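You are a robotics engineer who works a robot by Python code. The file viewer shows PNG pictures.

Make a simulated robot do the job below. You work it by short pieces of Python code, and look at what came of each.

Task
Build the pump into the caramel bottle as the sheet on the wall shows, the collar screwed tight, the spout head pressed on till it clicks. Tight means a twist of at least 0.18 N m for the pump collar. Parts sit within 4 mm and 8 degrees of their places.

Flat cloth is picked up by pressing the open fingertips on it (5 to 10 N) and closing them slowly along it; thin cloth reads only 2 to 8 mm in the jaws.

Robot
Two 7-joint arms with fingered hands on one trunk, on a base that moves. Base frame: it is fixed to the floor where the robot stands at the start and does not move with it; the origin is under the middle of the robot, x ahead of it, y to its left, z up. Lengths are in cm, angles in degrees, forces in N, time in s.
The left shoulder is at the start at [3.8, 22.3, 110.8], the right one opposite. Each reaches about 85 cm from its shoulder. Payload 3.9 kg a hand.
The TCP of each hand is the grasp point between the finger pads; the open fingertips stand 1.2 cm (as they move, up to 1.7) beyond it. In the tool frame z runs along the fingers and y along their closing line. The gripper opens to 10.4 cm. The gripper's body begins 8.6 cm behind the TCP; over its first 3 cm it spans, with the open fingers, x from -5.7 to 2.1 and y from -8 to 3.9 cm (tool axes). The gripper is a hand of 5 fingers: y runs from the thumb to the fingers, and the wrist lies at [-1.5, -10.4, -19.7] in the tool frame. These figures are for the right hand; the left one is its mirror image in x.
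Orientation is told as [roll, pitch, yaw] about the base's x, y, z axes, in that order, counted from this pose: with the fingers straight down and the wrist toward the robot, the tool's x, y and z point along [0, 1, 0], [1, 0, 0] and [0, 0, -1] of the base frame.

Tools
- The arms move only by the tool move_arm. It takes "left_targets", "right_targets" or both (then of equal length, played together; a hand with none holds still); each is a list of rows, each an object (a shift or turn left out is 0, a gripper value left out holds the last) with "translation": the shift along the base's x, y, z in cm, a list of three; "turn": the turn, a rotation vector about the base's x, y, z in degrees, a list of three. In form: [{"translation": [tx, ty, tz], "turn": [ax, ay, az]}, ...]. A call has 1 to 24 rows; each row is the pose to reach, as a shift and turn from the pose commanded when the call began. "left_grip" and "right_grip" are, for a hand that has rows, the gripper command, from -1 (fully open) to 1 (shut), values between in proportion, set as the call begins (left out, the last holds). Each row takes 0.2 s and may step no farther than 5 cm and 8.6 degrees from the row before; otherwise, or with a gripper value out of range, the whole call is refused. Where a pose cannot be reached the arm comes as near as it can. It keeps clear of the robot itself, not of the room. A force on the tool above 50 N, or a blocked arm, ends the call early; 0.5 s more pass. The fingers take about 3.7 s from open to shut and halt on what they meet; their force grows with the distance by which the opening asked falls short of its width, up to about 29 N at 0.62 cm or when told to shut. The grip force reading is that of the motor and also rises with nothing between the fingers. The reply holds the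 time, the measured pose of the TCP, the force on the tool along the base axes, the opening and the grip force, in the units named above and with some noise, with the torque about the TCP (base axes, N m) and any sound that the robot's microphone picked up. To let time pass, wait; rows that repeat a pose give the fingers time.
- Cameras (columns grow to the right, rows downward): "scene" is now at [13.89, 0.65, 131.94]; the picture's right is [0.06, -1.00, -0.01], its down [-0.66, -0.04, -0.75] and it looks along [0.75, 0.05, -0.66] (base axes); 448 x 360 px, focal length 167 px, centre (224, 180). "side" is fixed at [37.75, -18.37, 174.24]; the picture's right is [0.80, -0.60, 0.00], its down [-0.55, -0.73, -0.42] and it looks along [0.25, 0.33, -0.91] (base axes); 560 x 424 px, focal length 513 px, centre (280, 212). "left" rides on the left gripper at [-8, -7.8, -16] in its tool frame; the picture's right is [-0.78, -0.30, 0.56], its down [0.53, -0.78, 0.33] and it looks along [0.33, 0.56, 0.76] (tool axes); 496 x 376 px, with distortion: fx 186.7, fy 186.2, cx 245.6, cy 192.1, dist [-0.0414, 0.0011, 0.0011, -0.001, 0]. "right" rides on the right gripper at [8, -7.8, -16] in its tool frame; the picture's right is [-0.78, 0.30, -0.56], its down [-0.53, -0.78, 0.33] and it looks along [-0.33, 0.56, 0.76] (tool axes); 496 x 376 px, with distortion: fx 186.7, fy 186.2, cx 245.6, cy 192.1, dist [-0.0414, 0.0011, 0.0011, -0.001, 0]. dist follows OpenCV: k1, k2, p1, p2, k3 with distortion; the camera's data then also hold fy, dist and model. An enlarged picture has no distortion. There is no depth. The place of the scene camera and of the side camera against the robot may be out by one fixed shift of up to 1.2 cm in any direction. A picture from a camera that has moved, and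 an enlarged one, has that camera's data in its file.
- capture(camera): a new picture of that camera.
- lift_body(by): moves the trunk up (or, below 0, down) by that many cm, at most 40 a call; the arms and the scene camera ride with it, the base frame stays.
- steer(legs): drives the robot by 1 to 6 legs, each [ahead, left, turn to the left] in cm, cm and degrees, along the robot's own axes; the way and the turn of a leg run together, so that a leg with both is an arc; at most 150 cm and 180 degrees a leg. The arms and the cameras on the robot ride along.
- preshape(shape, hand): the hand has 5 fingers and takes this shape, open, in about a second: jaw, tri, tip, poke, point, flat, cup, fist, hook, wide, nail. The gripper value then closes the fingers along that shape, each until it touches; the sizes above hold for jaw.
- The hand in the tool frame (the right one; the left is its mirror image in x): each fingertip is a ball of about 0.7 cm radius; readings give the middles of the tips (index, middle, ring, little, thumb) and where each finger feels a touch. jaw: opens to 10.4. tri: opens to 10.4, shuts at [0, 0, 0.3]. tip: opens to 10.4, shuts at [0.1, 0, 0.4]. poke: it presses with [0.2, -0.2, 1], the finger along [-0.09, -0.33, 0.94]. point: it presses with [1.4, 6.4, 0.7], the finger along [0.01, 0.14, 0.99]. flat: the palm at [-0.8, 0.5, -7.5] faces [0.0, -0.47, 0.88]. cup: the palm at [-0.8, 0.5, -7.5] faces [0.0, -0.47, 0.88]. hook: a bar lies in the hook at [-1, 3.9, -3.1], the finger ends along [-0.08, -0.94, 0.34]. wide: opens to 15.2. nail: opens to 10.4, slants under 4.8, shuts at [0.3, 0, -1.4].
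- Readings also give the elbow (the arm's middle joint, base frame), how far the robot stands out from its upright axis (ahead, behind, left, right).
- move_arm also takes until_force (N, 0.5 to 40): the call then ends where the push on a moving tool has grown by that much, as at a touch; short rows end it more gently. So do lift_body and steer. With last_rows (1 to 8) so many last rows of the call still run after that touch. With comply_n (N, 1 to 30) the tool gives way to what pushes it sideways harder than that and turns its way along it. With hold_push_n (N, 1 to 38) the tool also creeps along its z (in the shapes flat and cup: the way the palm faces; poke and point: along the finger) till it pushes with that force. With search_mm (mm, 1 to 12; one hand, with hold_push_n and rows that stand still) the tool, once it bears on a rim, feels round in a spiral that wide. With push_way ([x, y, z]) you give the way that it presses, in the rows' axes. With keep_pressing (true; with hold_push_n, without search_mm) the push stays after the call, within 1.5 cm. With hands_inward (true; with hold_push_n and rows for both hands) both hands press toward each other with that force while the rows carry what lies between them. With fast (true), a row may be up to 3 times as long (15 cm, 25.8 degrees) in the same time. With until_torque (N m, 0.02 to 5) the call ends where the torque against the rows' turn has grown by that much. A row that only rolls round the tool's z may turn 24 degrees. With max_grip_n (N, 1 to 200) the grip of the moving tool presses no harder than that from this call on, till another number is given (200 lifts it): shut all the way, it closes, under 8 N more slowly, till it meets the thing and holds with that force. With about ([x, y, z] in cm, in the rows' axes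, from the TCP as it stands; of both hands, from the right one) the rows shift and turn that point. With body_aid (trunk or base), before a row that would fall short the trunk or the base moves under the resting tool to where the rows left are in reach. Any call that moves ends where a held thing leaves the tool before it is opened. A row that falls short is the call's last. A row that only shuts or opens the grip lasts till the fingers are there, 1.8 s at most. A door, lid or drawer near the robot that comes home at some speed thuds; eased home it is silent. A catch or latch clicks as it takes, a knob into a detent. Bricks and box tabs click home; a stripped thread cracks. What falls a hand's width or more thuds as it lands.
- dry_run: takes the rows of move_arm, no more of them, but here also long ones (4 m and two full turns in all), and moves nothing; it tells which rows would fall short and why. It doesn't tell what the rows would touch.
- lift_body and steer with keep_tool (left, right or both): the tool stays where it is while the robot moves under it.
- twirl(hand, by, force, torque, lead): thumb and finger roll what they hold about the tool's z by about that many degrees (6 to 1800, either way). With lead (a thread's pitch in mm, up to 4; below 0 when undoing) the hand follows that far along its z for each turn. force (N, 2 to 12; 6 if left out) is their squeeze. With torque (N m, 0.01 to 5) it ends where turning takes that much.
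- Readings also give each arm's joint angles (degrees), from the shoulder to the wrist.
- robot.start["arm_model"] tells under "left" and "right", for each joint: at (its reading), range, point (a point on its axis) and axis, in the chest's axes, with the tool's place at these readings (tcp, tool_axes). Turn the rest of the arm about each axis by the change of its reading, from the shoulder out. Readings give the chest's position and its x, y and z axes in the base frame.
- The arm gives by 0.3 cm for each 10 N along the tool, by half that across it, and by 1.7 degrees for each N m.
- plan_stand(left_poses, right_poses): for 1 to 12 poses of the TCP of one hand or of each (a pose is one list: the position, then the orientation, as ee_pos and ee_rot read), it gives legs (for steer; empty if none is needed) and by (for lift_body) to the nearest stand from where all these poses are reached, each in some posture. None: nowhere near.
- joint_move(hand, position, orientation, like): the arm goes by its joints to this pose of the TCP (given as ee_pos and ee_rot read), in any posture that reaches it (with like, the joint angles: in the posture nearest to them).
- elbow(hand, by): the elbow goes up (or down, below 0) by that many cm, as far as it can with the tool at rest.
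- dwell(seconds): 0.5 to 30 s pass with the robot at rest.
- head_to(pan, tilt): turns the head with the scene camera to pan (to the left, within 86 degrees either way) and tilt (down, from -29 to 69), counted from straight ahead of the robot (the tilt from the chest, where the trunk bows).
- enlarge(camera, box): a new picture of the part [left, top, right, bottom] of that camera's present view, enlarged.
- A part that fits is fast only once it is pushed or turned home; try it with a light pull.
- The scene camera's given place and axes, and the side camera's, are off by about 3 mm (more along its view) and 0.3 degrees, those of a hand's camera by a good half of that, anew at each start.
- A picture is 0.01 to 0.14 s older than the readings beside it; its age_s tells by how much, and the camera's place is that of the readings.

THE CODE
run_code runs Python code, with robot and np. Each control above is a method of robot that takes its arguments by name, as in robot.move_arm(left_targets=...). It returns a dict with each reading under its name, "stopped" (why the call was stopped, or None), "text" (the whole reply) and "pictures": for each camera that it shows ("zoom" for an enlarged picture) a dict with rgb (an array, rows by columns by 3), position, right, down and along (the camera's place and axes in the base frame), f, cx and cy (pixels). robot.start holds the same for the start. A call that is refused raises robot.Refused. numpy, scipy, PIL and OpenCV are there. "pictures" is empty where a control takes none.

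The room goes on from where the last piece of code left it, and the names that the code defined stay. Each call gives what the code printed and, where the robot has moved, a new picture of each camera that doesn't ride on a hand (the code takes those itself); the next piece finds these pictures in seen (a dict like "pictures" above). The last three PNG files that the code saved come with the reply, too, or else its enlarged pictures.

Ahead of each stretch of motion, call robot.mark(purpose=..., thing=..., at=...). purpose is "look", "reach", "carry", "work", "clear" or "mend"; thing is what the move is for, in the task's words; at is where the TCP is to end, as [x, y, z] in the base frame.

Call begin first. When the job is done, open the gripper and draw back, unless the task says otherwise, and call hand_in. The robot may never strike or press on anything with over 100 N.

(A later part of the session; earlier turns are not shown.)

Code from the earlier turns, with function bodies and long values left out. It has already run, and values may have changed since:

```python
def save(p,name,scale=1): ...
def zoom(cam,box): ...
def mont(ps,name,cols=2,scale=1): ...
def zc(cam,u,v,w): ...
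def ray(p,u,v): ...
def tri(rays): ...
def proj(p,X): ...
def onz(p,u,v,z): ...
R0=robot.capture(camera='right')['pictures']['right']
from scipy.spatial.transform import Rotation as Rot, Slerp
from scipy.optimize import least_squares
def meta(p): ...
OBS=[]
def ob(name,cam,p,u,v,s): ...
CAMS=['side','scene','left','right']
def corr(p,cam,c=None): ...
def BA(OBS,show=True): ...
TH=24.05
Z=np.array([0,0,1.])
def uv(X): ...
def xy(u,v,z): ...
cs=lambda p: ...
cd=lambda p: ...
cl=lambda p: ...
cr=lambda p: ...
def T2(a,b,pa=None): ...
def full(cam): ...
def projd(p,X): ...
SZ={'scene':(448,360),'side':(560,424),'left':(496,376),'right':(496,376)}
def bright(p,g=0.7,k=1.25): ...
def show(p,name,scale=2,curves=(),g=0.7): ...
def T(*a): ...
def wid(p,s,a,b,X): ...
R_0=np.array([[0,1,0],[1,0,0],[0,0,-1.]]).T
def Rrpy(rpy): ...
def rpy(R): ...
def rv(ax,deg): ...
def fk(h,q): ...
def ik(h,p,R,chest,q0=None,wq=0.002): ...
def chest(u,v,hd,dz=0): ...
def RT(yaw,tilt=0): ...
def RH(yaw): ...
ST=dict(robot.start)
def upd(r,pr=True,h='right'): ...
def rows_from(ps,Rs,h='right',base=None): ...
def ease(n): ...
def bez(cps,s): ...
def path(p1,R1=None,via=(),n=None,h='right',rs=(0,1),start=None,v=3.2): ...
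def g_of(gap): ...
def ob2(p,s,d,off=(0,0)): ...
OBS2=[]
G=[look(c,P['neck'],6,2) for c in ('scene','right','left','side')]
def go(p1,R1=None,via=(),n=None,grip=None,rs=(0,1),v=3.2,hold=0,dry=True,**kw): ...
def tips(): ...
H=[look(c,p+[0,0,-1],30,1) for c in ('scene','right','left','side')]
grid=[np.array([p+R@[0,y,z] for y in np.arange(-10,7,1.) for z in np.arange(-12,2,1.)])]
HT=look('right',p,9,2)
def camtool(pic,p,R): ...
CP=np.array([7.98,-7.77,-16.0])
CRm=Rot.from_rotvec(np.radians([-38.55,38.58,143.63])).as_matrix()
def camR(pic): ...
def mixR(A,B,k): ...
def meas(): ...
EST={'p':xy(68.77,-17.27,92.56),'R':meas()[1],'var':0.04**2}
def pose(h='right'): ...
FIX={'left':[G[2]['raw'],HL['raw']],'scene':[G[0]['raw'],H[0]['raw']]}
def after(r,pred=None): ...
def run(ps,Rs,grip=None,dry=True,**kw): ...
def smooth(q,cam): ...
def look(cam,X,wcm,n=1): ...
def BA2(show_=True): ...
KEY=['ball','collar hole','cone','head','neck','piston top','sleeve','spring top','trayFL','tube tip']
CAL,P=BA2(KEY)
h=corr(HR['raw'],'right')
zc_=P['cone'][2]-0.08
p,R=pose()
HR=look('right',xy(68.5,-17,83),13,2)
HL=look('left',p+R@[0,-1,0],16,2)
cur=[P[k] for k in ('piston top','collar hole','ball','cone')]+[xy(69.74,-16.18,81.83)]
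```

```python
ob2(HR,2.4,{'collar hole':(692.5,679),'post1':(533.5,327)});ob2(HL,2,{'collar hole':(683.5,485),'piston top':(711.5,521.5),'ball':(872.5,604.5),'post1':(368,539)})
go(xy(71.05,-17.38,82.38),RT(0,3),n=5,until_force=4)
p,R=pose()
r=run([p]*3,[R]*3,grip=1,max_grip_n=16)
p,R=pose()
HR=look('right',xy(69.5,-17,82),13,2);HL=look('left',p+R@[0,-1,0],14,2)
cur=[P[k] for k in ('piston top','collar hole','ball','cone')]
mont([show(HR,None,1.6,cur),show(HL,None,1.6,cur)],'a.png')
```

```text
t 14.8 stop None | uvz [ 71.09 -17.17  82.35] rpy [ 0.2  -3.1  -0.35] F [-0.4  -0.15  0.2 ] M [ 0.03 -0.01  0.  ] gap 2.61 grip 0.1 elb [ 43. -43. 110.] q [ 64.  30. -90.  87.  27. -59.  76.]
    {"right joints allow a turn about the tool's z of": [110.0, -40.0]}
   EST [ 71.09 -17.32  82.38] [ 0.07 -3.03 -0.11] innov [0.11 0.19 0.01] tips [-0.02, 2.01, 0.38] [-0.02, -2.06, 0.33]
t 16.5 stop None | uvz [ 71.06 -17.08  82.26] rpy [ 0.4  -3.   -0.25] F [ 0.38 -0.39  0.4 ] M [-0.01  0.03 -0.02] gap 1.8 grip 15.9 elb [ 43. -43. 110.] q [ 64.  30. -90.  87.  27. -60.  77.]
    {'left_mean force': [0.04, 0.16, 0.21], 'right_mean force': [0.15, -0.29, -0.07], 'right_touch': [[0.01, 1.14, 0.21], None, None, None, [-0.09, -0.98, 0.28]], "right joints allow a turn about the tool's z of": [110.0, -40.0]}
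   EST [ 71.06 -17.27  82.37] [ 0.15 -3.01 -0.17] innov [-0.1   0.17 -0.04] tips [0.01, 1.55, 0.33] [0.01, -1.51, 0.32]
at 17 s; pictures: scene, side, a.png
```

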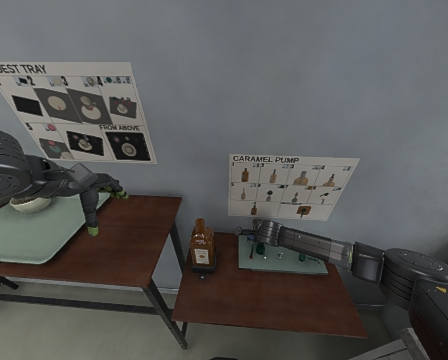

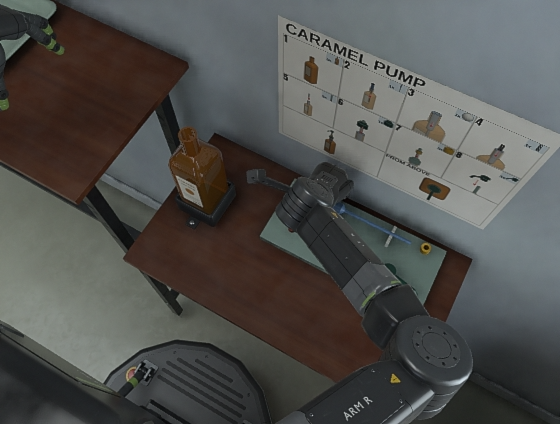

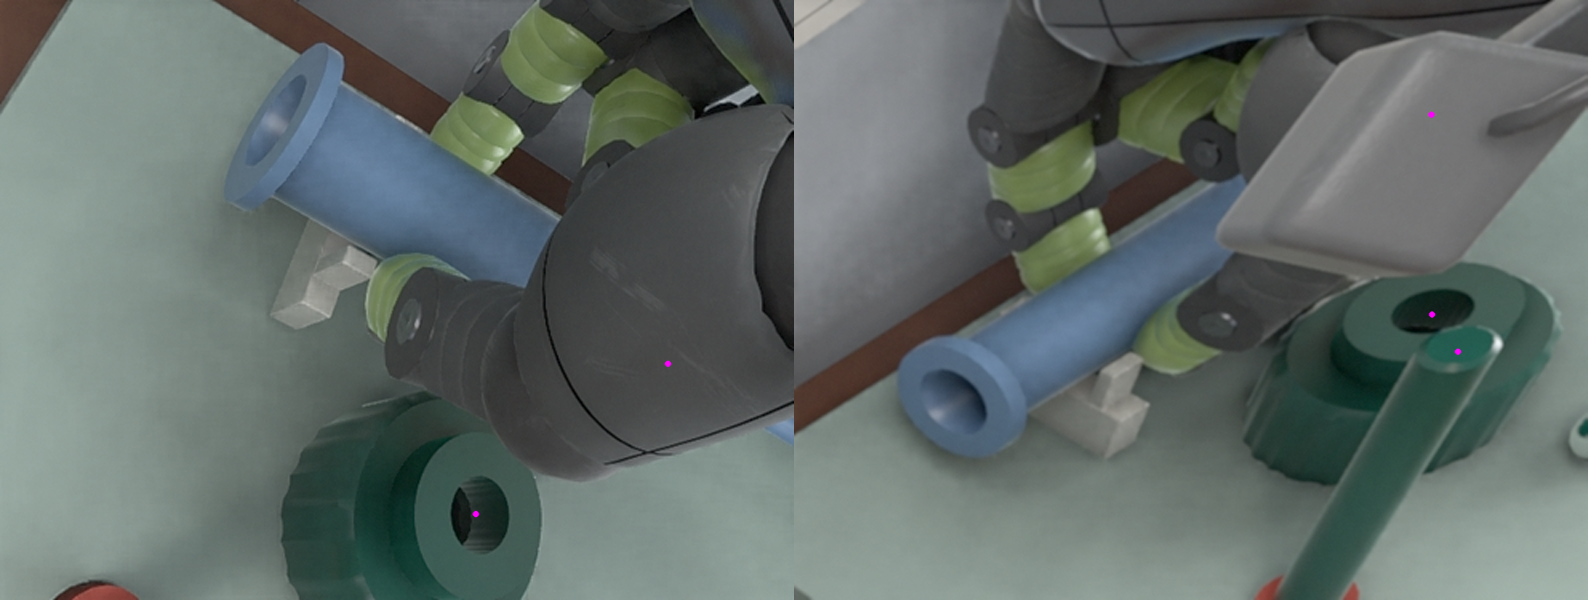

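```python
NECK=P['neck'].copy()
robot.mark(purpose='carry',thing='pump body',at=(NECK+[0,0,1.2]).tolist())
p,R=pose()
p1=p+[0,0,4.5]
Rg=RH(-5);pg=NECK+[0,0,22.6]-Rg@[0,0,.3]
ps1=[p+[0,0,z] for z in (0.5,1.4,2.8,4.6)];Rs1=[R]*4
n=20;t=np.arange(1,n+1)/n;s=np.interp(t,[0,.1,.7,.85,1],[0,.07,.74,.91,1])
w=Rot.from_matrix(Rg@R.T).as_rotvec()
ps2=[bez([ps1[-1],xy(70,-17.3,102),xy(63,-14,126.5),pg],a) for a in s]
Rs2=[Rot.from_rotvec(w*np.clip((a-.12)/.8,0,1)).as_matrix()@R for a in s]
for a,b in zip(ps2,Rs2): print(uv(a),uv(a+b@[-20,0,.3]),uv(a+b@[-1.5,-10.4,-19.7]))
print(robot.dry_run(right_targets=rows_from(ps1+ps2,Rs1+Rs2))['text'])
tipp=np.array([uv(a+b@[-20,0,.3]) for a,b in zip(ps2,Rs2)])
ok=all((q[2]>104.5) or np.hypot(q[0]-61,q[1]-3.7)>8 for q in tipp) and tipp[:,2].min()>85
print(ok)
if ok:
    run(ps1+ps2,Rs1+Rs2)
    p,R=pose()
    H=[look(c,NECK+[0,0,12],36,1) for c in ('scene','right','left','side')]
    mont([show(h,None,1.3,[NECK,p+R@[-20,0,.3]]) for h in H],'a.png')
```

```text
[ 70.92 -17.26  88.58] [ 70.88 -37.26  88.23] [ 59.5  -18.78 107.7 ]
[ 70.75 -17.22  90.25] [ 70.71 -37.22  89.9 ] [ 59.33 -18.74 109.38]
[ 70.4  -17.1   93.03] [ 70.35 -37.09  92.44] [ 58.97 -18.83 112.13]
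[ 69.96 -16.89  95.89] [ 69.88 -36.7   93.13] [ 58.48 -20.68 114.67]
[ 69.45 -16.58  98.82] [ 69.34 -35.97  93.91] [ 57.93 -22.38 117.05]
[ 68.87 -16.16 101.77] [ 68.75 -34.9   94.77] [ 57.3  -23.89 119.23]
[ 68.24 -15.62 104.71] [ 68.11 -33.49  95.71] [ 56.63 -25.19 121.2 ]
[ 67.58 -14.95 107.6 ] [ 67.43 -31.72  96.7 ] [ 55.91 -26.24 122.92]
[ 66.88 -14.14 110.4 ] [ 66.73 -29.62  97.74] [ 55.16 -27.01 124.38]
[ 66.17 -13.17 113.09] [ 66.02 -27.17  98.81] [ 54.4  -27.47 125.55]
[ 65.46 -12.03 115.62] [ 65.32 -24.39  99.89] [ 53.64 -27.59 126.42]
[ 64.75 -10.71 117.95] [ 64.62 -21.28 100.97] [ 52.88 -27.34 126.97]
[ 64.06  -9.21 120.06] [ 63.95 -17.86 102.03] [ 52.14 -26.7  127.19]
[ 63.4   -7.51 121.9 ] [ 63.31 -14.14 103.03] [ 51.44 -25.64 127.05]
[ 62.77  -5.56 123.46] [ 62.71 -10.06 103.97] [ 50.77 -24.14 126.55]
[ 62.19  -3.39 124.68] [ 62.17  -5.7  104.81] [ 50.15 -22.17 125.66]
[ 61.68  -0.97 125.51] [ 61.7   -1.07 105.51] [ 49.61 -19.72 124.38]
[ 61.44   0.41 125.78] [ 61.47   0.7  105.78] [ 49.36 -18.31 124.28]
[ 61.23   1.86 125.93] [ 61.25   2.16 105.93] [ 49.15 -16.86 124.43]
[ 61.04   3.38 125.94] [ 61.06   3.68 105.94] [ 48.96 -15.33 124.44]
every row is in reach
right fingertips at the last pose, as now bent (base frame): [[55.7, 28.7, 125.9], [56.0, 22.5, 125.1], [55.8, 21.7, 123.4], [56.0, 21.2, 122.3], [52.9, 27.8, 125.9]]
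True
t 21.9 stop None | uvz [ 60.8    3.45 125.94] rpy [90.1   0.1  -5.15] F [-0.02 -0.54 -0.2 ] M [-0.01  0.01  0.03] gap 1.8 grip 16.0 elb [ 44. -40. 108.] q [ 58.  24. -51. 122.  23. -47. 130.]
    {'right_touch': [[-0.09, 1.15, 0.24], None, None, None, [-0.01, -1.0, 0.33]], "right joints allow a turn about the tool's z of": [100.0, -360.0]}
   EST [ 60.99   3.39 125.94] [90.04  0.04 -5.06] innov [-0.14  0.03  0.01] tips [0.01, 1.55, 0.33] [0.01, -1.51, 0.32]
at 22 s; pictures: scene, side, a.png
```

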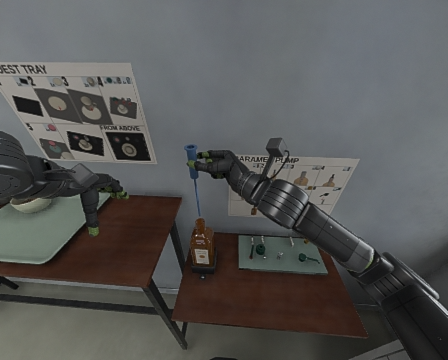

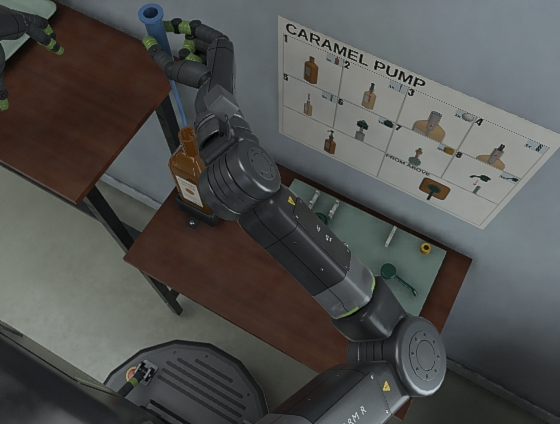

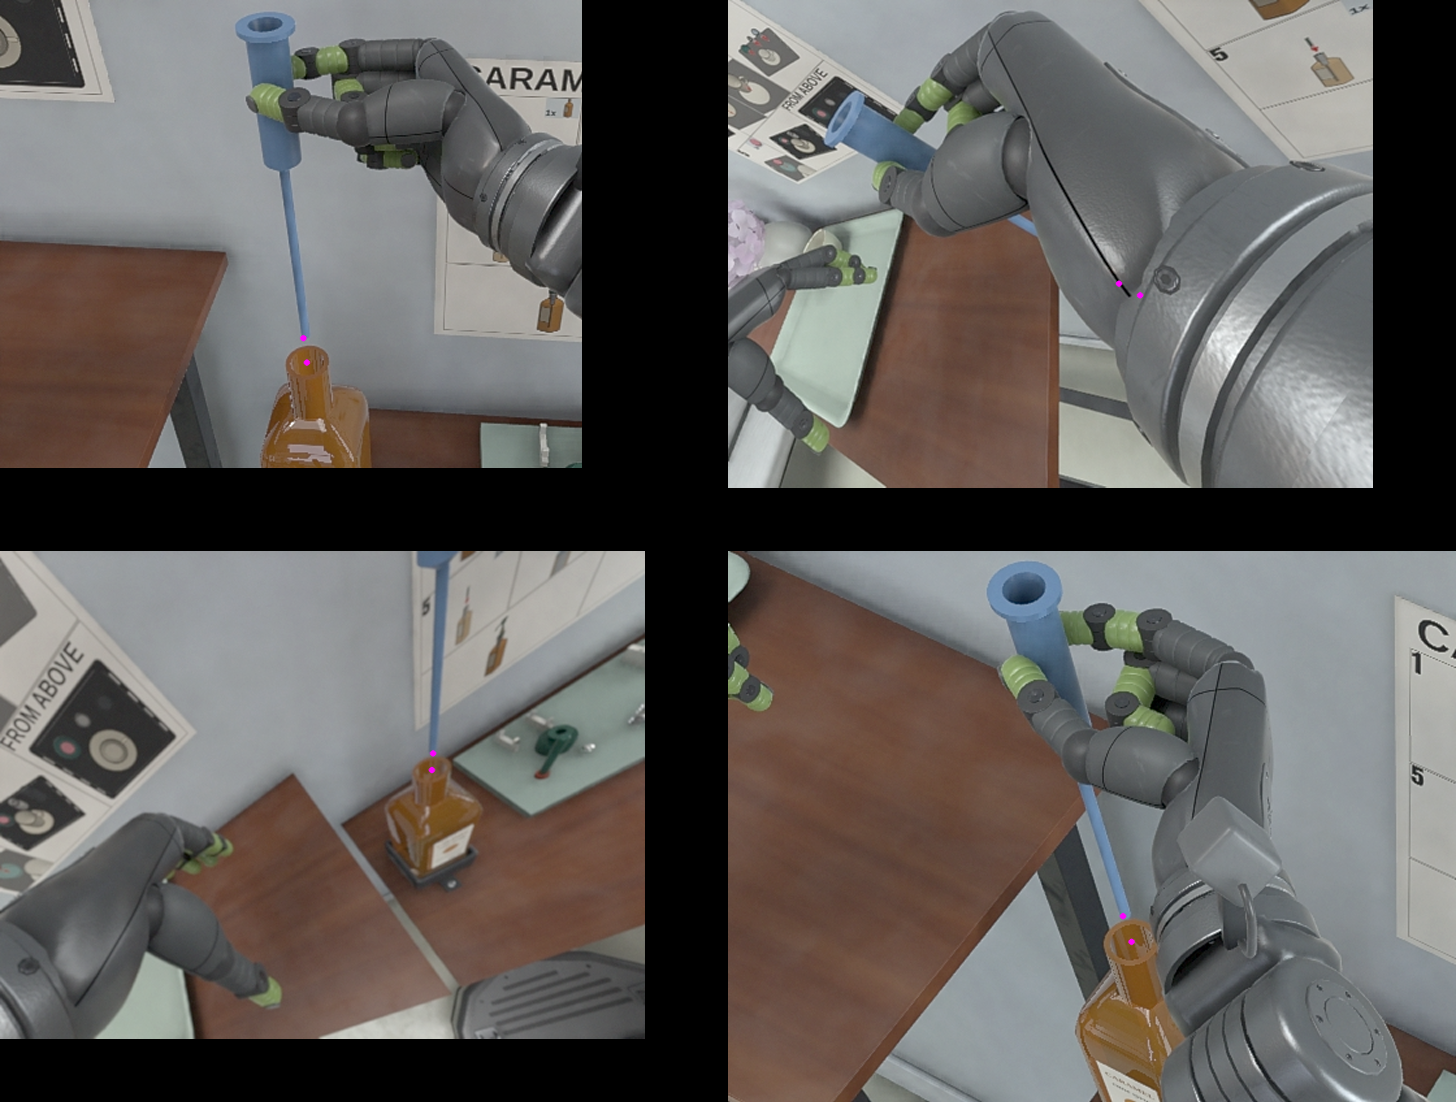

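```python
p,R=pose()
Xf=p+R@[3.3,0,.3];Xt=p+R@[-21,0,.3]
K=[look(c,Xf,5,1) for c in ('scene','side','right')]+[look(c,Xt,6,1) for c in ('scene','side','left')]
mont([bright(k) for k in K],'a.png',3)
```

```text
at 22 s; pictures: a.png
```

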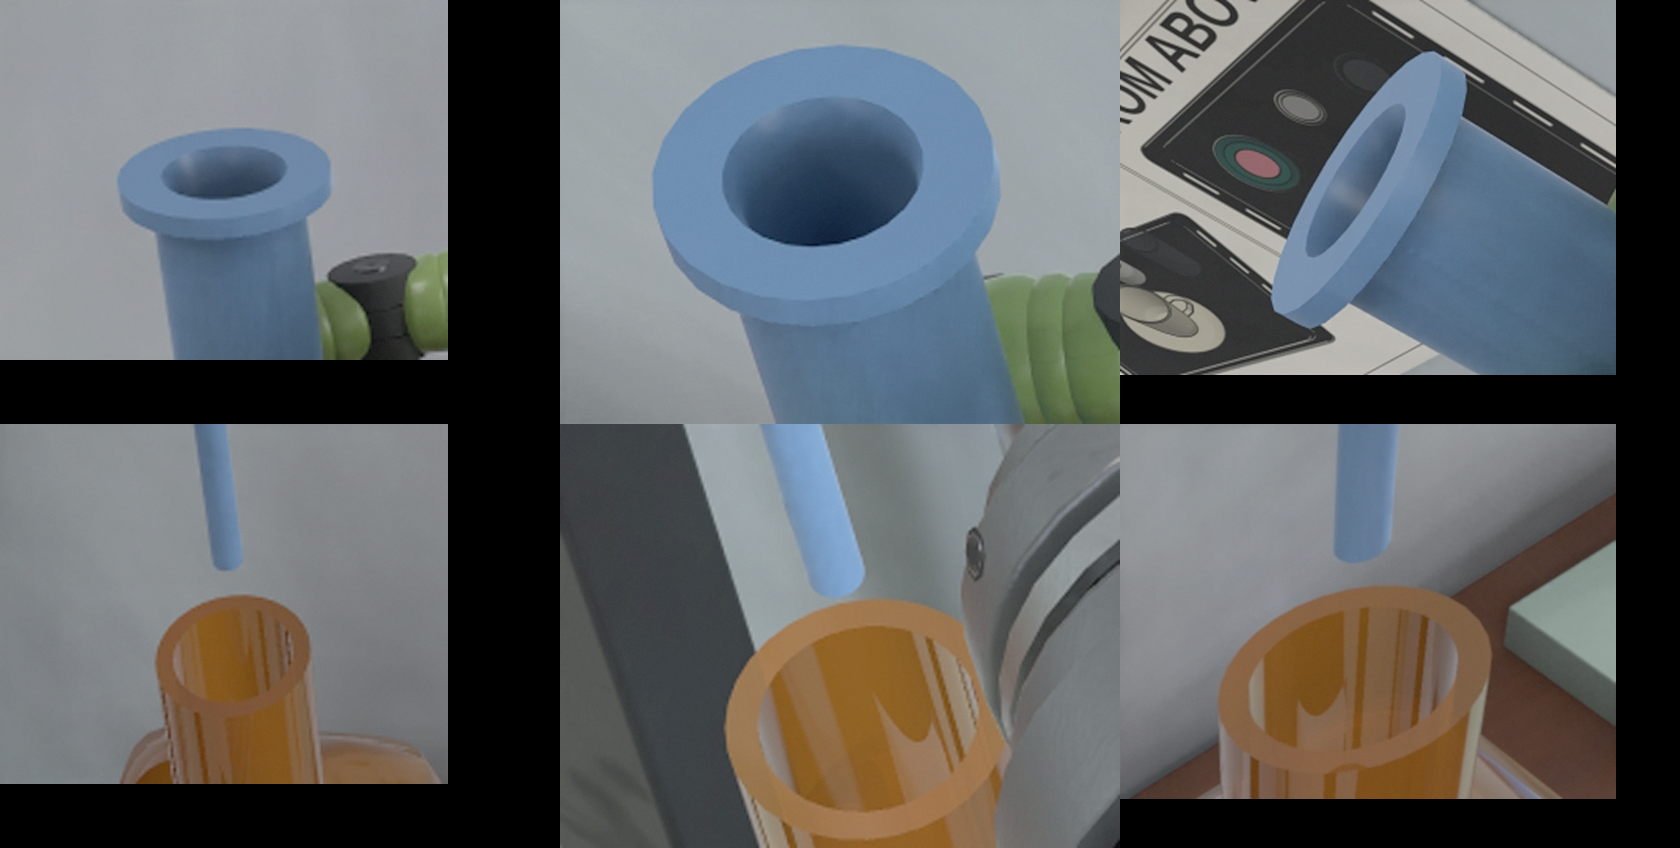

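```python
ob2(K[0],1,{'fl1':(224.5,172.3)});ob2(K[1],1,{'fl1':(822.5,171)},(560,0));ob2(K[2],1,{'fl1':(1356,178)},(1120,0))
ob2(K[3],1,{'tt1':(227.5,559),'neck':(233.5,655.5)},(0,424));ob2(K[4],1,{'tt1':(837,574),'neck':(868.5,718.5)},(560,424));ob2(K[5],1,{'tt1':(1362.5,544),'neck':(1353.5,678.5)},(1120,424))
CAL,P=BA2(KEY+['fl1','tt1'])
print('bore mouth',wid(K[1],1,(723-560,186),(922-560,156),P['fl1']),'len',np.linalg.norm(P['fl1']-P['tt1']))
p,R=pose();print(R.T@(P['fl1']-p),R.T@(P['tt1']-p))
```

```text
rms 0.9921557764338768 base [ 0.1  -0.04 -0.01] lastN [ 0. -0.  0.  0.  0.  0.]
[[ 0.51 -0.26 -0.66  0.15 -0.1   0.14]
 [ 0.43 -0.99  0.46  0.16  0.32 -0.07]
 [ 0.07  0.14  0.14  0.1  -0.01  0.03]
 [ 0.07 -0.08 -0.06 -0.15 -0.03 -0.11]]
ball [ 63.58 -20.67  79.96] [0.15 0.09 0.15]
collar hole [ 66.79 -19.28  82.54] [0.14 0.09 0.14]
cone [ 71.   -23.03  82.06] [0.16 0.09 0.16]
fl1 [ 61.12   3.76 129.36] [0.11 0.1  0.07]
head [ 64.01 -35.66  81.73] [0.16 0.11 0.16]
neck [ 61.13   3.68 103.33] [0.12 0.08 0.1 ]
piston top [ 63.6  -15.16  87.75] [0.14 0.08 0.13]
sleeve [ 72.15 -40.25  80.96] [0.18 0.12 0.16]
spring top [ 63.51 -26.2   84.17] [0.17 0.1  0.18]
trayFL [ 59.12 -10.16  79.46] [0.14 0.09 0.16]
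tt1 [ 61.24   3.59 106.03] [0.12 0.08 0.09]
tube tip [ 70.97 -37.24  82.1 ] [0.17 0.11 0.16]
bore mouth 1.771 len 23.32911242514962
[3.41 0.09 0.38] [-19.91   0.24   0.21]
at 22 s; pictures: none, as the robot has not moved
```

```python
NECK=P['neck'].copy()
p,R=pose()
pa=p+xy(-0.02,-0.03,-16.3)
go(pa,R,v=2.6)
p,R=pose()
K=[look(c,NECK+[0,0,1.5],9,1) for c in ('scene','side','left')]+[look(c,p+R@[3.4,.1,.38],5,1) for c in ('scene','side','left')]
mont([show(k,None,1,[NECK,p+R@[3.41,.09,.38]]) for k in K],'a.png',3)
print(uv(p+R@[3.41,.09,.38]))
```

```text
t 24.1 stop None | uvz [ 60.95   3.51 109.67] rpy [90.1   0.1  -5.15] F [-0.75  0.77  0.3 ] M [-0.03 -0.02 -0.01] gap 1.8 grip 16.0 elb [ 35. -41.  99.] q [ 35.  25. -54. 114.   4. -26. 128.]
    {'right_touch': [[0.0, 1.05, 0.31], None, None, None, [-0.02, -1.03, 0.27]], "right joints allow a turn about the tool's z of": [170.0, -360.0]}
   EST [ 60.99   3.37 109.65] [90.07  0.06 -5.08] innov [0.05 0.02 0.02] tips [0.01, 1.55, 0.33] [0.01, -1.51, 0.32]
[ 61.11   3.74 113.06]
at 24 s; pictures: scene, side, a.png
```

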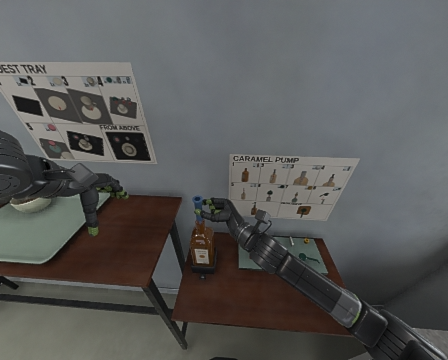

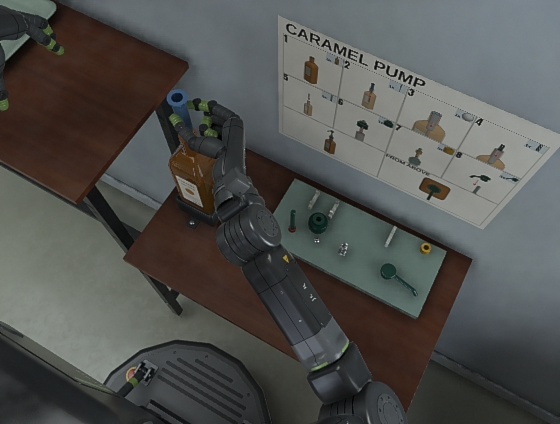

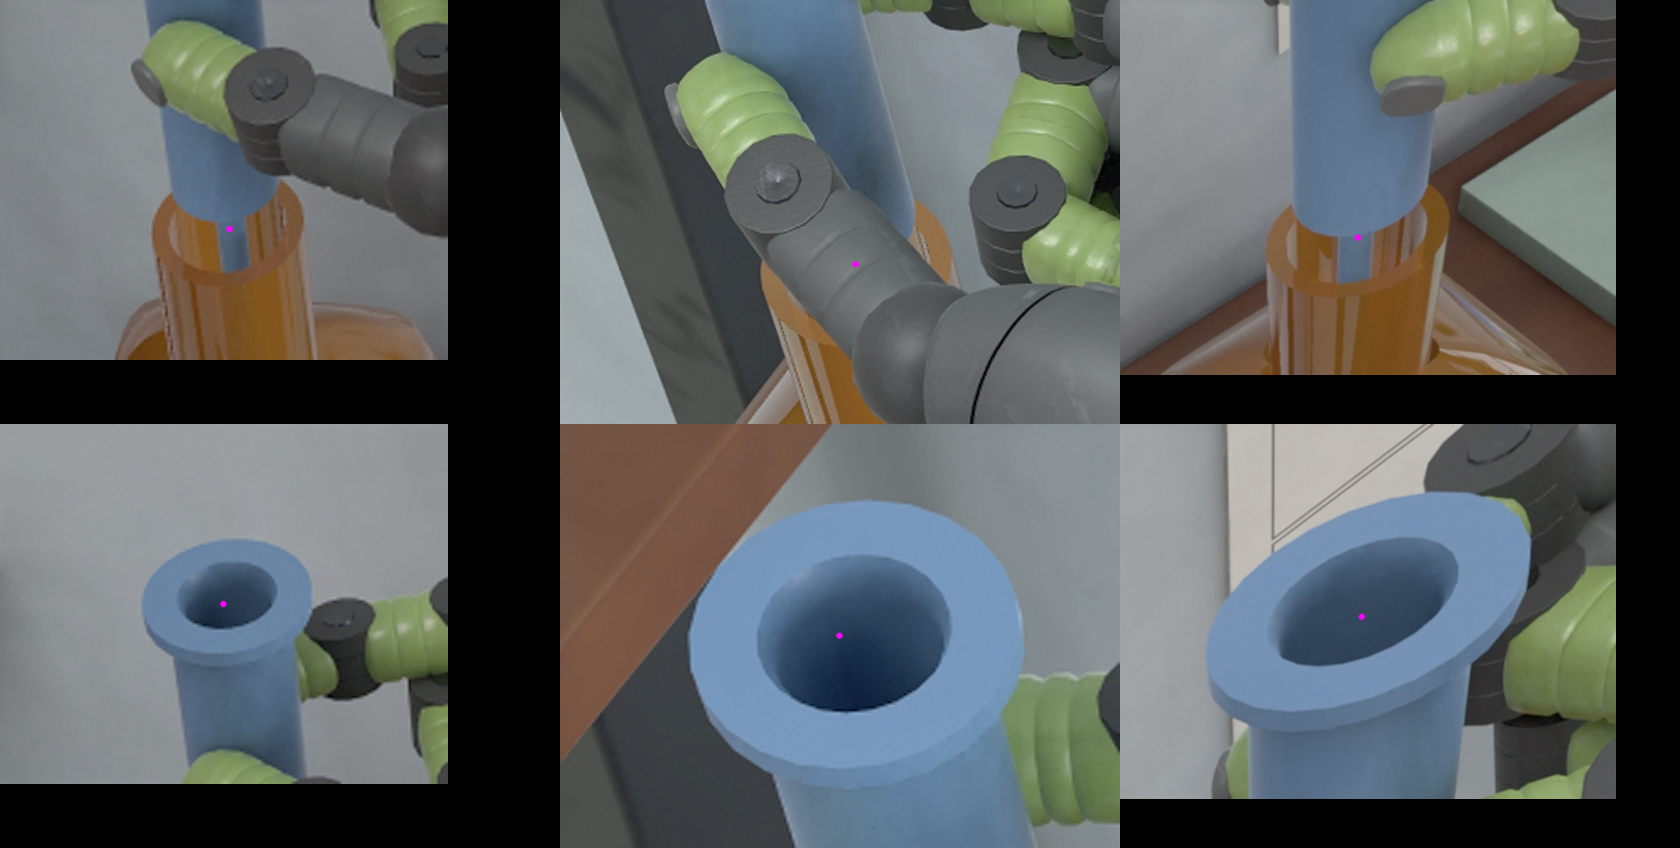

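```python
X,e=T((K[3],1,227.5,595.5-424),(K[4],1,854-560,633-424),(K[5],1,1363.5-1120,601-424));print(X,e)
p,R=pose()
d=np.array([61.13,3.68])-(X[:2]+[0.04,-0.06]);print(d)
d=np.clip(d,-.15,.15)
p1=p+xy(d[0],d[1],0)
ps=[p1+[0,0,-z] for z in np.linspace(.4,p[2]-104.45,11)]
run(ps,[R]*11,until_force=4)
p,R=pose()
K=[look(c,NECK+[0,0,1.5],12,1) for c in ('scene','side','left')]
mont([show(k,None,1) for k in K],'a.png',3)
```

```text
[ 61.21   3.64 113.14] [0.04, 0.06, 0.01]
[-0.12  0.1 ]
t 26.8 stop None | uvz [ 60.94   3.33 104.43] rpy [90.1   0.1  -5.15] F [ 1.08 -0.04  0.2 ] M [-0.    0.02  0.03] gap 1.83 grip 16.1 elb [ 33. -40.  97.] q [ 28.  24. -54. 109.   0. -18. 126.]
    {'right_touch': [[0.01, 1.09, 0.35], None, None, None, [0.0, -1.05, 0.33]], "right joints allow a turn about the tool's z of": [180.0, -360.0]}
   EST [ 60.91   3.44 104.44] [90.08  0.08 -5.08] innov [ 0.14 -0.09 -0.03] tips [0.01, 1.55, 0.33] [0.01, -1.51, 0.32]
at 27 s; pictures: scene, side, a.png
```

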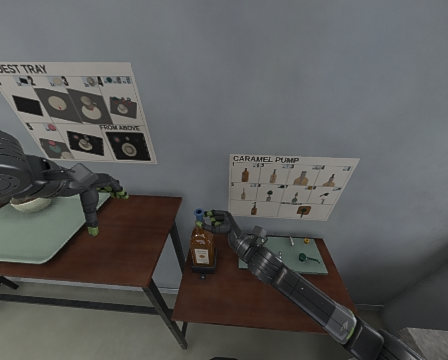

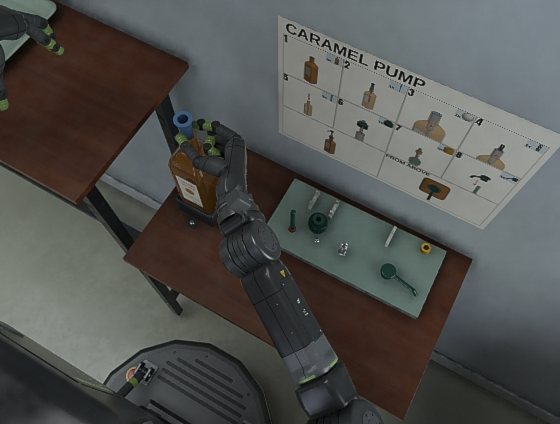

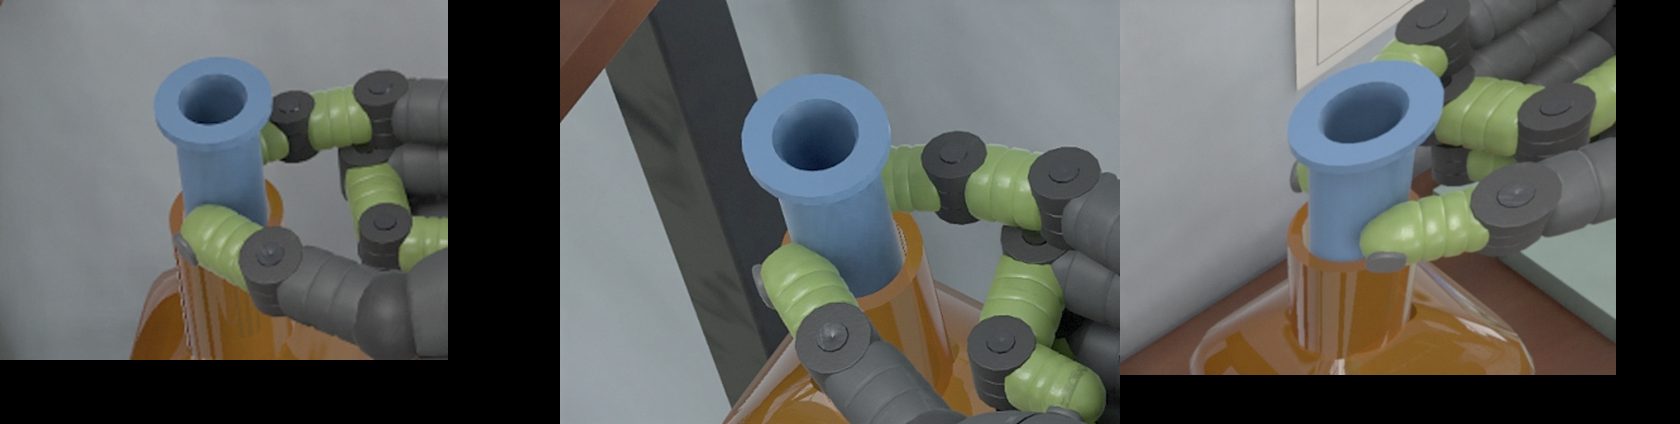

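```python
p,R=pose()
robot.mark(purpose='clear',thing='pump body',at=(p+R@[0,0,-6]).tolist())
run([p],[R],grip=g_of(4.2))
K=[look(c,NECK+[0,0,.3],7,1) for c in ('scene','side','left')]
mont([show(k,None,1,[NECK+[0,0,.3]]) for k in K],'a.png',3)
def hand_spheres(h):
    ch=[[((0,h,.35),.75),((.1,h+.85,-1.1),1.1),((.3,h+1.5,-2.8),1.2),((.9,2.5,-6.8),1.5),((.9,-1,-10),1.5)],
        [((0,-h,.35),.8),((0,-h-.9,-1.5),1.2),((0,-2.3-.5*h,-4.8),1.7),((.3,-3,-9.5),2.1)],
        [((-.9,2.5,-6.8),1.4),((-1,2.7,-3),1.1),((-.9,.6,-3.3),1.1),((-.9,-.3,-4.7),.8)],
        [((-2.7,2.3,-7),1.4),((-2.7,2,-3.3),1.1),((-2.6,0,-4),1.1),((-2.5,-.7,-5.5),.8)],
        [((-4.3,-3,-11),1.6),((-4.3,1.8,-7.5),1.5),((-4.2,1.2,-4.2),1.1),((-3.8,-.4,-4.9),1.1),((-3.55,-.9,-6.3),.8)],
        [((-1.5,-3,-11.5),3.3),((-1.5,-8,-17),4)],[((-1.5,-10.4,-19.7),6),((-1.5,-10.4,-19.8),6)],[((8,-7.8,-16),2),((8.5,-9,-18),3)]]
    out=[]
    for c in ch:
        for (a,ra),(b,rb) in zip(c[:-1],c[1:]):
            for t in np.linspace(0,1,5): out.append(np.r_[np.array(a)*(1-t)+np.array(b)*t,ra*(1-t)+rb*t])
    return np.array(out)
CYL={'piston':(63.6,-15.16,.5,87.75),'spring':(63.55,-26.2,.7,84.3),'collar':(66.8,-19.28,1.95,81.7),'boss':(66.8,-19.28,1.2,82.55),'head':(64,-35.66,1.5,81.75),'spout':(62.9,-41.3,.5,81.5),'sleeve':(72.15,-40.25,.95,81),'bottle':(61.1,3.7,5.3,97),'neck':(61.1,3.7,2,104)}
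for i,v_ in enumerate((-16.18,-20.68,-33.4)):
    for j,u_ in enumerate((69.3,69.75,72.25,72.7)): CYL['cr%d%d'%(i,j)]=(u_,v_,.35,82 if j in(1,2) or i==2 else 81)
def clearance(p,R,h,skip=()):
    S=hand_spheres(h);C=uv(S[:,:3]@R.T+p);res={'wall':float((76.1-C[:,0]-S[:,3]).min())}
    for k,(u,v,r,zt) in CYL.items():
        if k in skip: continue
        res[k]=float((np.hypot(np.maximum(np.hypot(C[:,0]-u,C[:,1]-v)-r,0),np.maximum(C[:,2]-zt,0))-S[:,3]).min())
    return [(k,round(v,2)) for k,v in sorted(res.items(),key=lambda a:a[1])[:3]]
for yaw in range(-50,111,10):
    print(yaw,[clearance(xy(63.58,-20.67,80.25)-RT(yaw,t)@[0,0,.35],RT(yaw,t),1.7) for t in (0,)])
```

```text
t 28.4 stop None | uvz [ 60.93   3.34 104.46] rpy [90.1   0.1  -5.15] F [ 0.01 -0.22  0.  ] M [ 0.01 -0.03 -0.04] gap 4.24 grip 0.0 elb [ 33. -40.  97.] q [ 28.  24. -54. 109.   0. -18. 126.]
    {'left_mean force': [0.06, -0.12, 0.01], 'right_mean force': [-0.01, 0.07, 0.02], "right joints allow a turn about the tool's z of": [180.0, -360.0]}
   EST [ 60.94   3.42 104.45] [90.08  0.09 -5.08] innov [ 0.09 -0.06  0.01] tips [-0.03, 2.82, 0.42] [0.0, -2.89, 0.34]
-50 [[('spring', 0.52), ('collar', 0.56), ('piston', 1.19)]]
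-40 [[('collar', 0.14), ('spring', 0.35), ('boss', 0.86)]]
-30 [[('collar', -0.3), ('spring', -0.02), ('boss', 0.38)]]
-20 [[('collar', -0.74), ('spring', -0.39), ('boss', -0.12)]]
-10 [[('collar', -1.1), ('boss', -0.62), ('spring', -0.33)]]
0 [[('boss', -1.11), ('collar', -1.1), ('spring', 0.07)]]
10 [[('boss', -1.15), ('collar', -1.1), ('spring', 0.43)]]
20 [[('boss', -1.15), ('collar', -1.1), ('spring', 0.71)]]
30 [[('boss', -1.15), ('collar', -1.1), ('spring', 1.13)]]
40 [[('collar', -1.1), ('boss', -1.05), ('piston', 1.47)]]
50 [[('collar', -1.1), ('boss', -0.56), ('piston', 1.15)]]
60 [[('collar', -0.84), ('boss', -0.09), ('piston', 0.93)]]
70 [[('collar', -0.4), ('boss', 0.02), ('spring', 0.62)]]
80 [[('collar', 0.04), ('boss', 0.25), ('spring', 0.35)]]
90 [[('boss', 0.25), ('spring', 0.26), ('collar', 0.47)]]
100 [[('boss', 0.26), ('spring', 0.37), ('collar', 0.82)]]
110 [[('boss', 0.45), ('spring', 0.64), ('piston', 0.95)]]
at 28 s; pictures: scene, side, a.png
```

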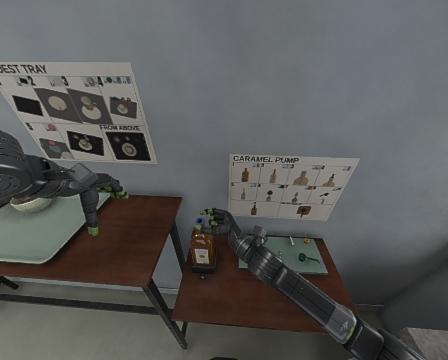

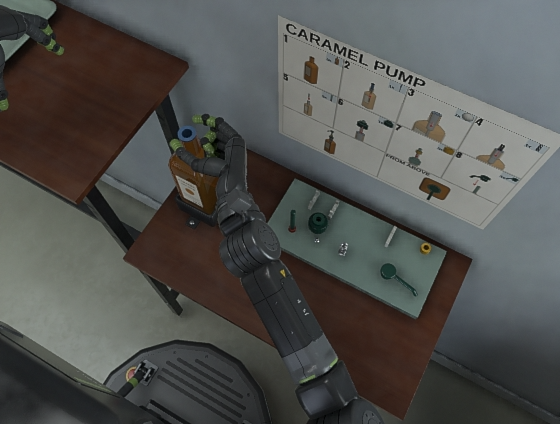

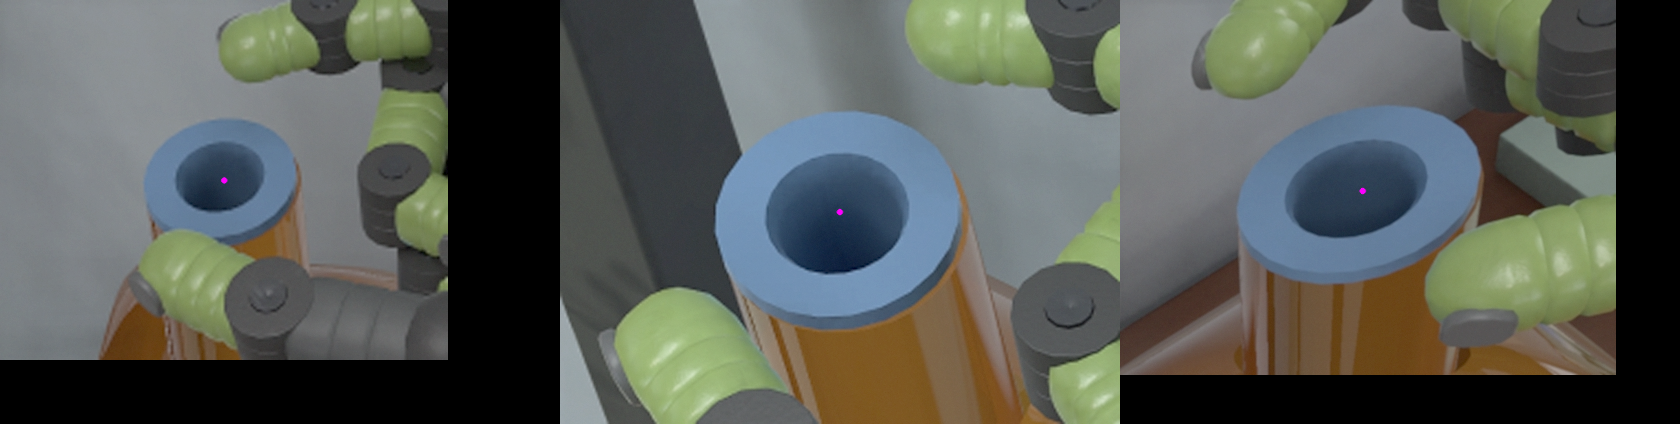

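```python
ob2(K[0],1,{'bore':(220,176.5)});ob2(K[1],1,{'bore':(837.5,213)},(560,0));ob2(K[2],1,{'bore':(1356,188.5)},(1120,0))
X,e=T((K[0],1,220,176.5),(K[1],1,837.5-560,213),(K[2],1,1356-1120,188.5));print(X,e);BORE=xy(*X)
def RT(yaw,tilt=0,roll=0): return rv(Z,TH+yaw)@rv([0,1,0],-tilt)@rv([1,0,0],-roll)@R_0
print(uv(RT(90,0,20)[:,2]))
for yaw in (-70,-60,-50,-45,85,95,100,105,110,120):
    for roll in ((0,-15) if yaw<0 else (10,20,30)):
        R=RT(yaw,0,roll);p=xy(63.58,-20.67,80.25)-R@[0,0,.35]
        print(yaw,roll,clearance(p,R,1.65))
for a in [(-50,0,0),(-60,0,0),(100,0,20),(110,0,20)]:
    R=RT(*a);p=xy(63.58,-20.67,80.25)-R@[0,0,.35]
    print(a,robot.dry_run(right_targets=rows_from([p+[0,0,12],p,p+[0,0,24],BORE+[0,0,3]],[R]*4))['text'])
```

```text
[ 61.16   3.73 103.67] [0.04, 0.08, 0.05]
[ 0.34 -0.   -0.94]
-70 0 [('piston', 0.34), ('spring', 0.85), ('collar', 1.03)]
-70 -15 [('spring', 0.57), ('collar', 1.04), ('piston', 1.63)]
-60 0 [('piston', 0.72), ('spring', 0.89), ('collar', 0.93)]
-60 -15 [('spring', 0.37), ('collar', 1.0), ('boss', 1.75)]
-50 0 [('spring', 0.52), ('collar', 0.54), ('piston', 1.19)]
-50 -15 [('spring', 0.27), ('collar', 0.72), ('boss', 1.47)]
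-45 0 [('collar', 0.33), ('spring', 0.41), ('boss', 1.07)]
-45 -15 [('spring', -0.07), ('collar', 0.58), ('boss', 1.33)]
85 10 [('collar', 0.39), ('spring', 0.54), ('boss', 0.66)]
85 20 [('collar', 0.39), ('piston', 0.81), ('spring', 0.91)]
85 30 [('collar', 0.39), ('piston', 1.01), ('boss', 1.14)]
95 10 [('spring', 0.27), ('collar', 0.67), ('boss', 0.7)]
95 20 [('spring', 0.43), ('collar', 0.67), ('boss', 1.2)]
95 30 [('collar', 0.67), ('spring', 0.74), ('boss', 1.42)]
100 10 [('spring', 0.21), ('boss', 0.77), ('collar', 0.81)]
100 20 [('spring', 0.21), ('collar', 0.81), ('boss', 1.3)]
100 30 [('spring', 0.45), ('collar', 0.81), ('boss', 1.56)]
105 10 [('spring', 0.18), ('boss', 0.87), ('collar', 0.95)]
105 20 [('spring', 0.02), ('collar', 0.95), ('boss', 1.41)]
105 30 [('spring', 0.12), ('collar', 0.95), ('boss', 1.7)]
110 10 [('spring', 0.2), ('boss', 0.99), ('piston', 1.03)]
110 20 [('spring', -0.12), ('collar', 1.09), ('piston', 1.51)]
110 30 [('spring', -0.18), ('collar', 1.09), ('boss', 1.84)]
120 10 [('spring', 0.38), ('piston', 0.94), ('collar', 0.95)]
120 20 [('spring', -0.23), ('collar', 0.95), ('piston', 1.48)]
120 30 [('spring', -0.65), ('collar', 0.95), ('boss', 1.7)]
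(-50, 0, 0) every row is in reach
right fingertips at the last pose, as now bent (base frame): [[56.8, 27.1, 106.3], [53.6, 27.7, 111.4], [52.6, 26.4, 112.3], [52.0, 25.4, 112.9], [51.7, 29.6, 106.4]]
(-60, 0, 0) every row is in reach
right fingertips at the last pose, as now bent (base frame): [[56.6, 26.7, 106.3], [53.5, 27.8, 111.4], [52.3, 26.7, 112.3], [51.5, 25.8, 112.9], [52.0, 30.0, 106.4]]
(100, 0, 20) every row is in reach
right fingertips at the last pose, as now bent (base frame): [[52.9, 30.7, 106.3], [53.9, 27.6, 111.4], [55.1, 28.0, 112.8], [55.9, 28.4, 113.8], [56.0, 26.0, 106.4]]
(110, 0, 20) every row is in reach
right fingertips at the last pose, as now bent (base frame): [[52.5, 30.4, 106.3], [54.1, 27.5, 111.4], [55.1, 28.1, 112.8], [55.9, 28.7, 113.8], [56.4, 26.3, 106.4]]
at 28 s; pictures: scene, side
```

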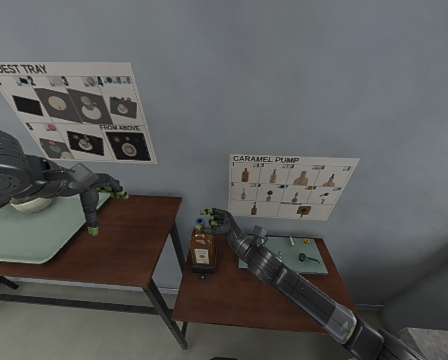

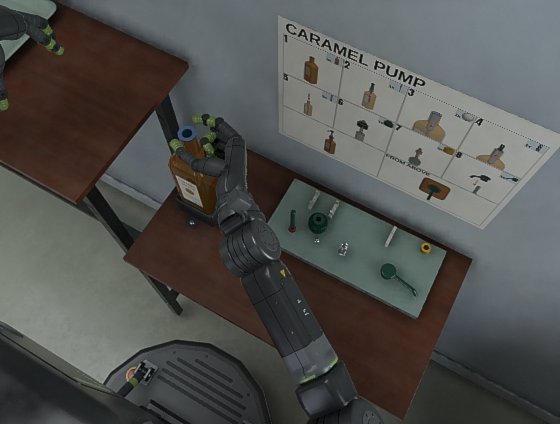

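```python
def chk(ps,Rs,h,skip=(),first=0):
    c=[(clearance(a,b,h,skip)[0],i) for i,(a,b) in enumerate(zip(ps,Rs)) if i>=first]
    m=min(c,key=lambda a:a[0][1]);print('rows',len(ps),'min clearance',m);return m[0][1]
Rb=RT(90,0,27);BALL=P['ball'].copy()
pb=BALL+[0,0,0.28]-Rb@[0,0,.35]
p,R=pose()
ps,Rs=path(pb+[0,0,5.5],Rb,via=[p+xy(-1,-12,7),pb+xy(-3,0,22)],rs=(0.03,0.97),n=24)
print([clearance(a,b,2.0)[0] for a,b in zip(ps,Rs)])
print(max(np.degrees(Rot.from_matrix(a@b.T).magnitude()) for a,b in zip(Rs,[R]+Rs[:-1])),[uv(a) for a in ps[:4]])
print(robot.dry_run(right_targets=rows_from(ps,Rs))['text'])
```

```text
[('neck', -0.05), ('neck', 0.41), ('neck', 1.04), ('neck', 2.0), ('neck', 3.23), ('neck', 4.55), ('neck', 5.9), ('neck', 7.27), ('neck', 8.64), ('wall', 9.38), ('wall', 9.17), ('wall', 9.04), ('wall', 9.02), ('wall', 9.09), ('wall', 9.24), ('wall', 9.45), ('piston', 7.96), ('piston', 6.15), ('piston', 4.5), ('piston', 3.17), ('piston', 2.22), ('piston', 1.43), ('piston', 1.13), ('piston', 0.98)]
8.443932485117385 [array([ 60.89,   2.91, 104.74]), array([ 60.83,   2.14, 105.13]), array([ 60.76,   1.14, 105.59]), array([ 60.69,  -0.07, 106.04])]
every row is in reach
right fingertips at the last pose, as now bent (base frame): [[65.4, 9.6, 85.7], [65.3, 6.1, 90.7], [66.3, 6.2, 92.2], [67.1, 6.5, 93.3], [67.7, 4.4, 85.8]]
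at 28 s; pictures: scene, side
```

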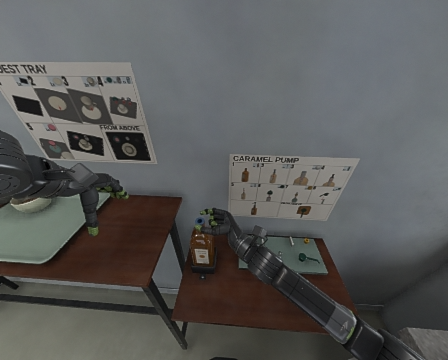

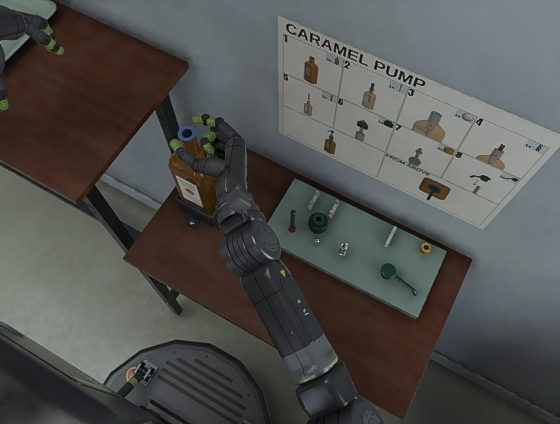

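```python
p,R=pose()
ps,Rs=path(pb+xy(-1,0,6.5),Rb,via=[p+xy(-1,-12,11),pb+xy(-4,0,22)],rs=(0.02,0.98),n=24)
print([clearance(a,b,h)[0] for a,b,h in zip(ps[:5],Rs[:5],(2.5,2.2,1.9,1.7,1.7))]);chk(ps,Rs,1.7,first=4)
robot.mark(purpose='reach',thing='ball',at=pb.tolist())
run(ps,Rs,grip=g_of(1.9))
p,R=pose()
HR=look('right',BALL+[0,0,3.5],16,1);HL=look('left',BALL+[0,0,5],22,1);HS=look('scene',BALL+[0,0,5],22,1);HD=look('side',BALL+[0,0,5],22,1)
cur=[P[k] for k in ('piston top','collar hole','ball','spring top')]
show(HR,'a.png',2.4,cur);mont([show(h,None,1,cur) for h in (HL,HS,HD)],'b.png',3)
```

```text
[('neck', 0.24), ('neck', 0.81), ('neck', 1.56), ('neck', 2.61), ('neck', 3.91)]
rows 24 min clearance (('piston', 1.86), 23)
t 33.6 stop None | uvz [ 62.57 -20.67  87.11] rpy [-26.9    0.    89.85] F [ 0.09 -0.04  0.1 ] M [-0.01 -0.05  0.02] gap 1.74 grip 0.1 elb [ 43. -48. 127.] q [ 103.   39. -144.  104.  -35.   -2.   85.]
    {"right joints allow a turn about the tool's z of": [180.0, -240.0]}
   EST [ 62.47 -20.69  87.05] [-26.98   0.01  89.95] innov [ 0.17 -0.07 -0.  ] tips [0.01, 1.54, 0.43] [-0.05, -1.65, 0.33]
at 34 s; pictures: scene, side, a.png, b.png
```

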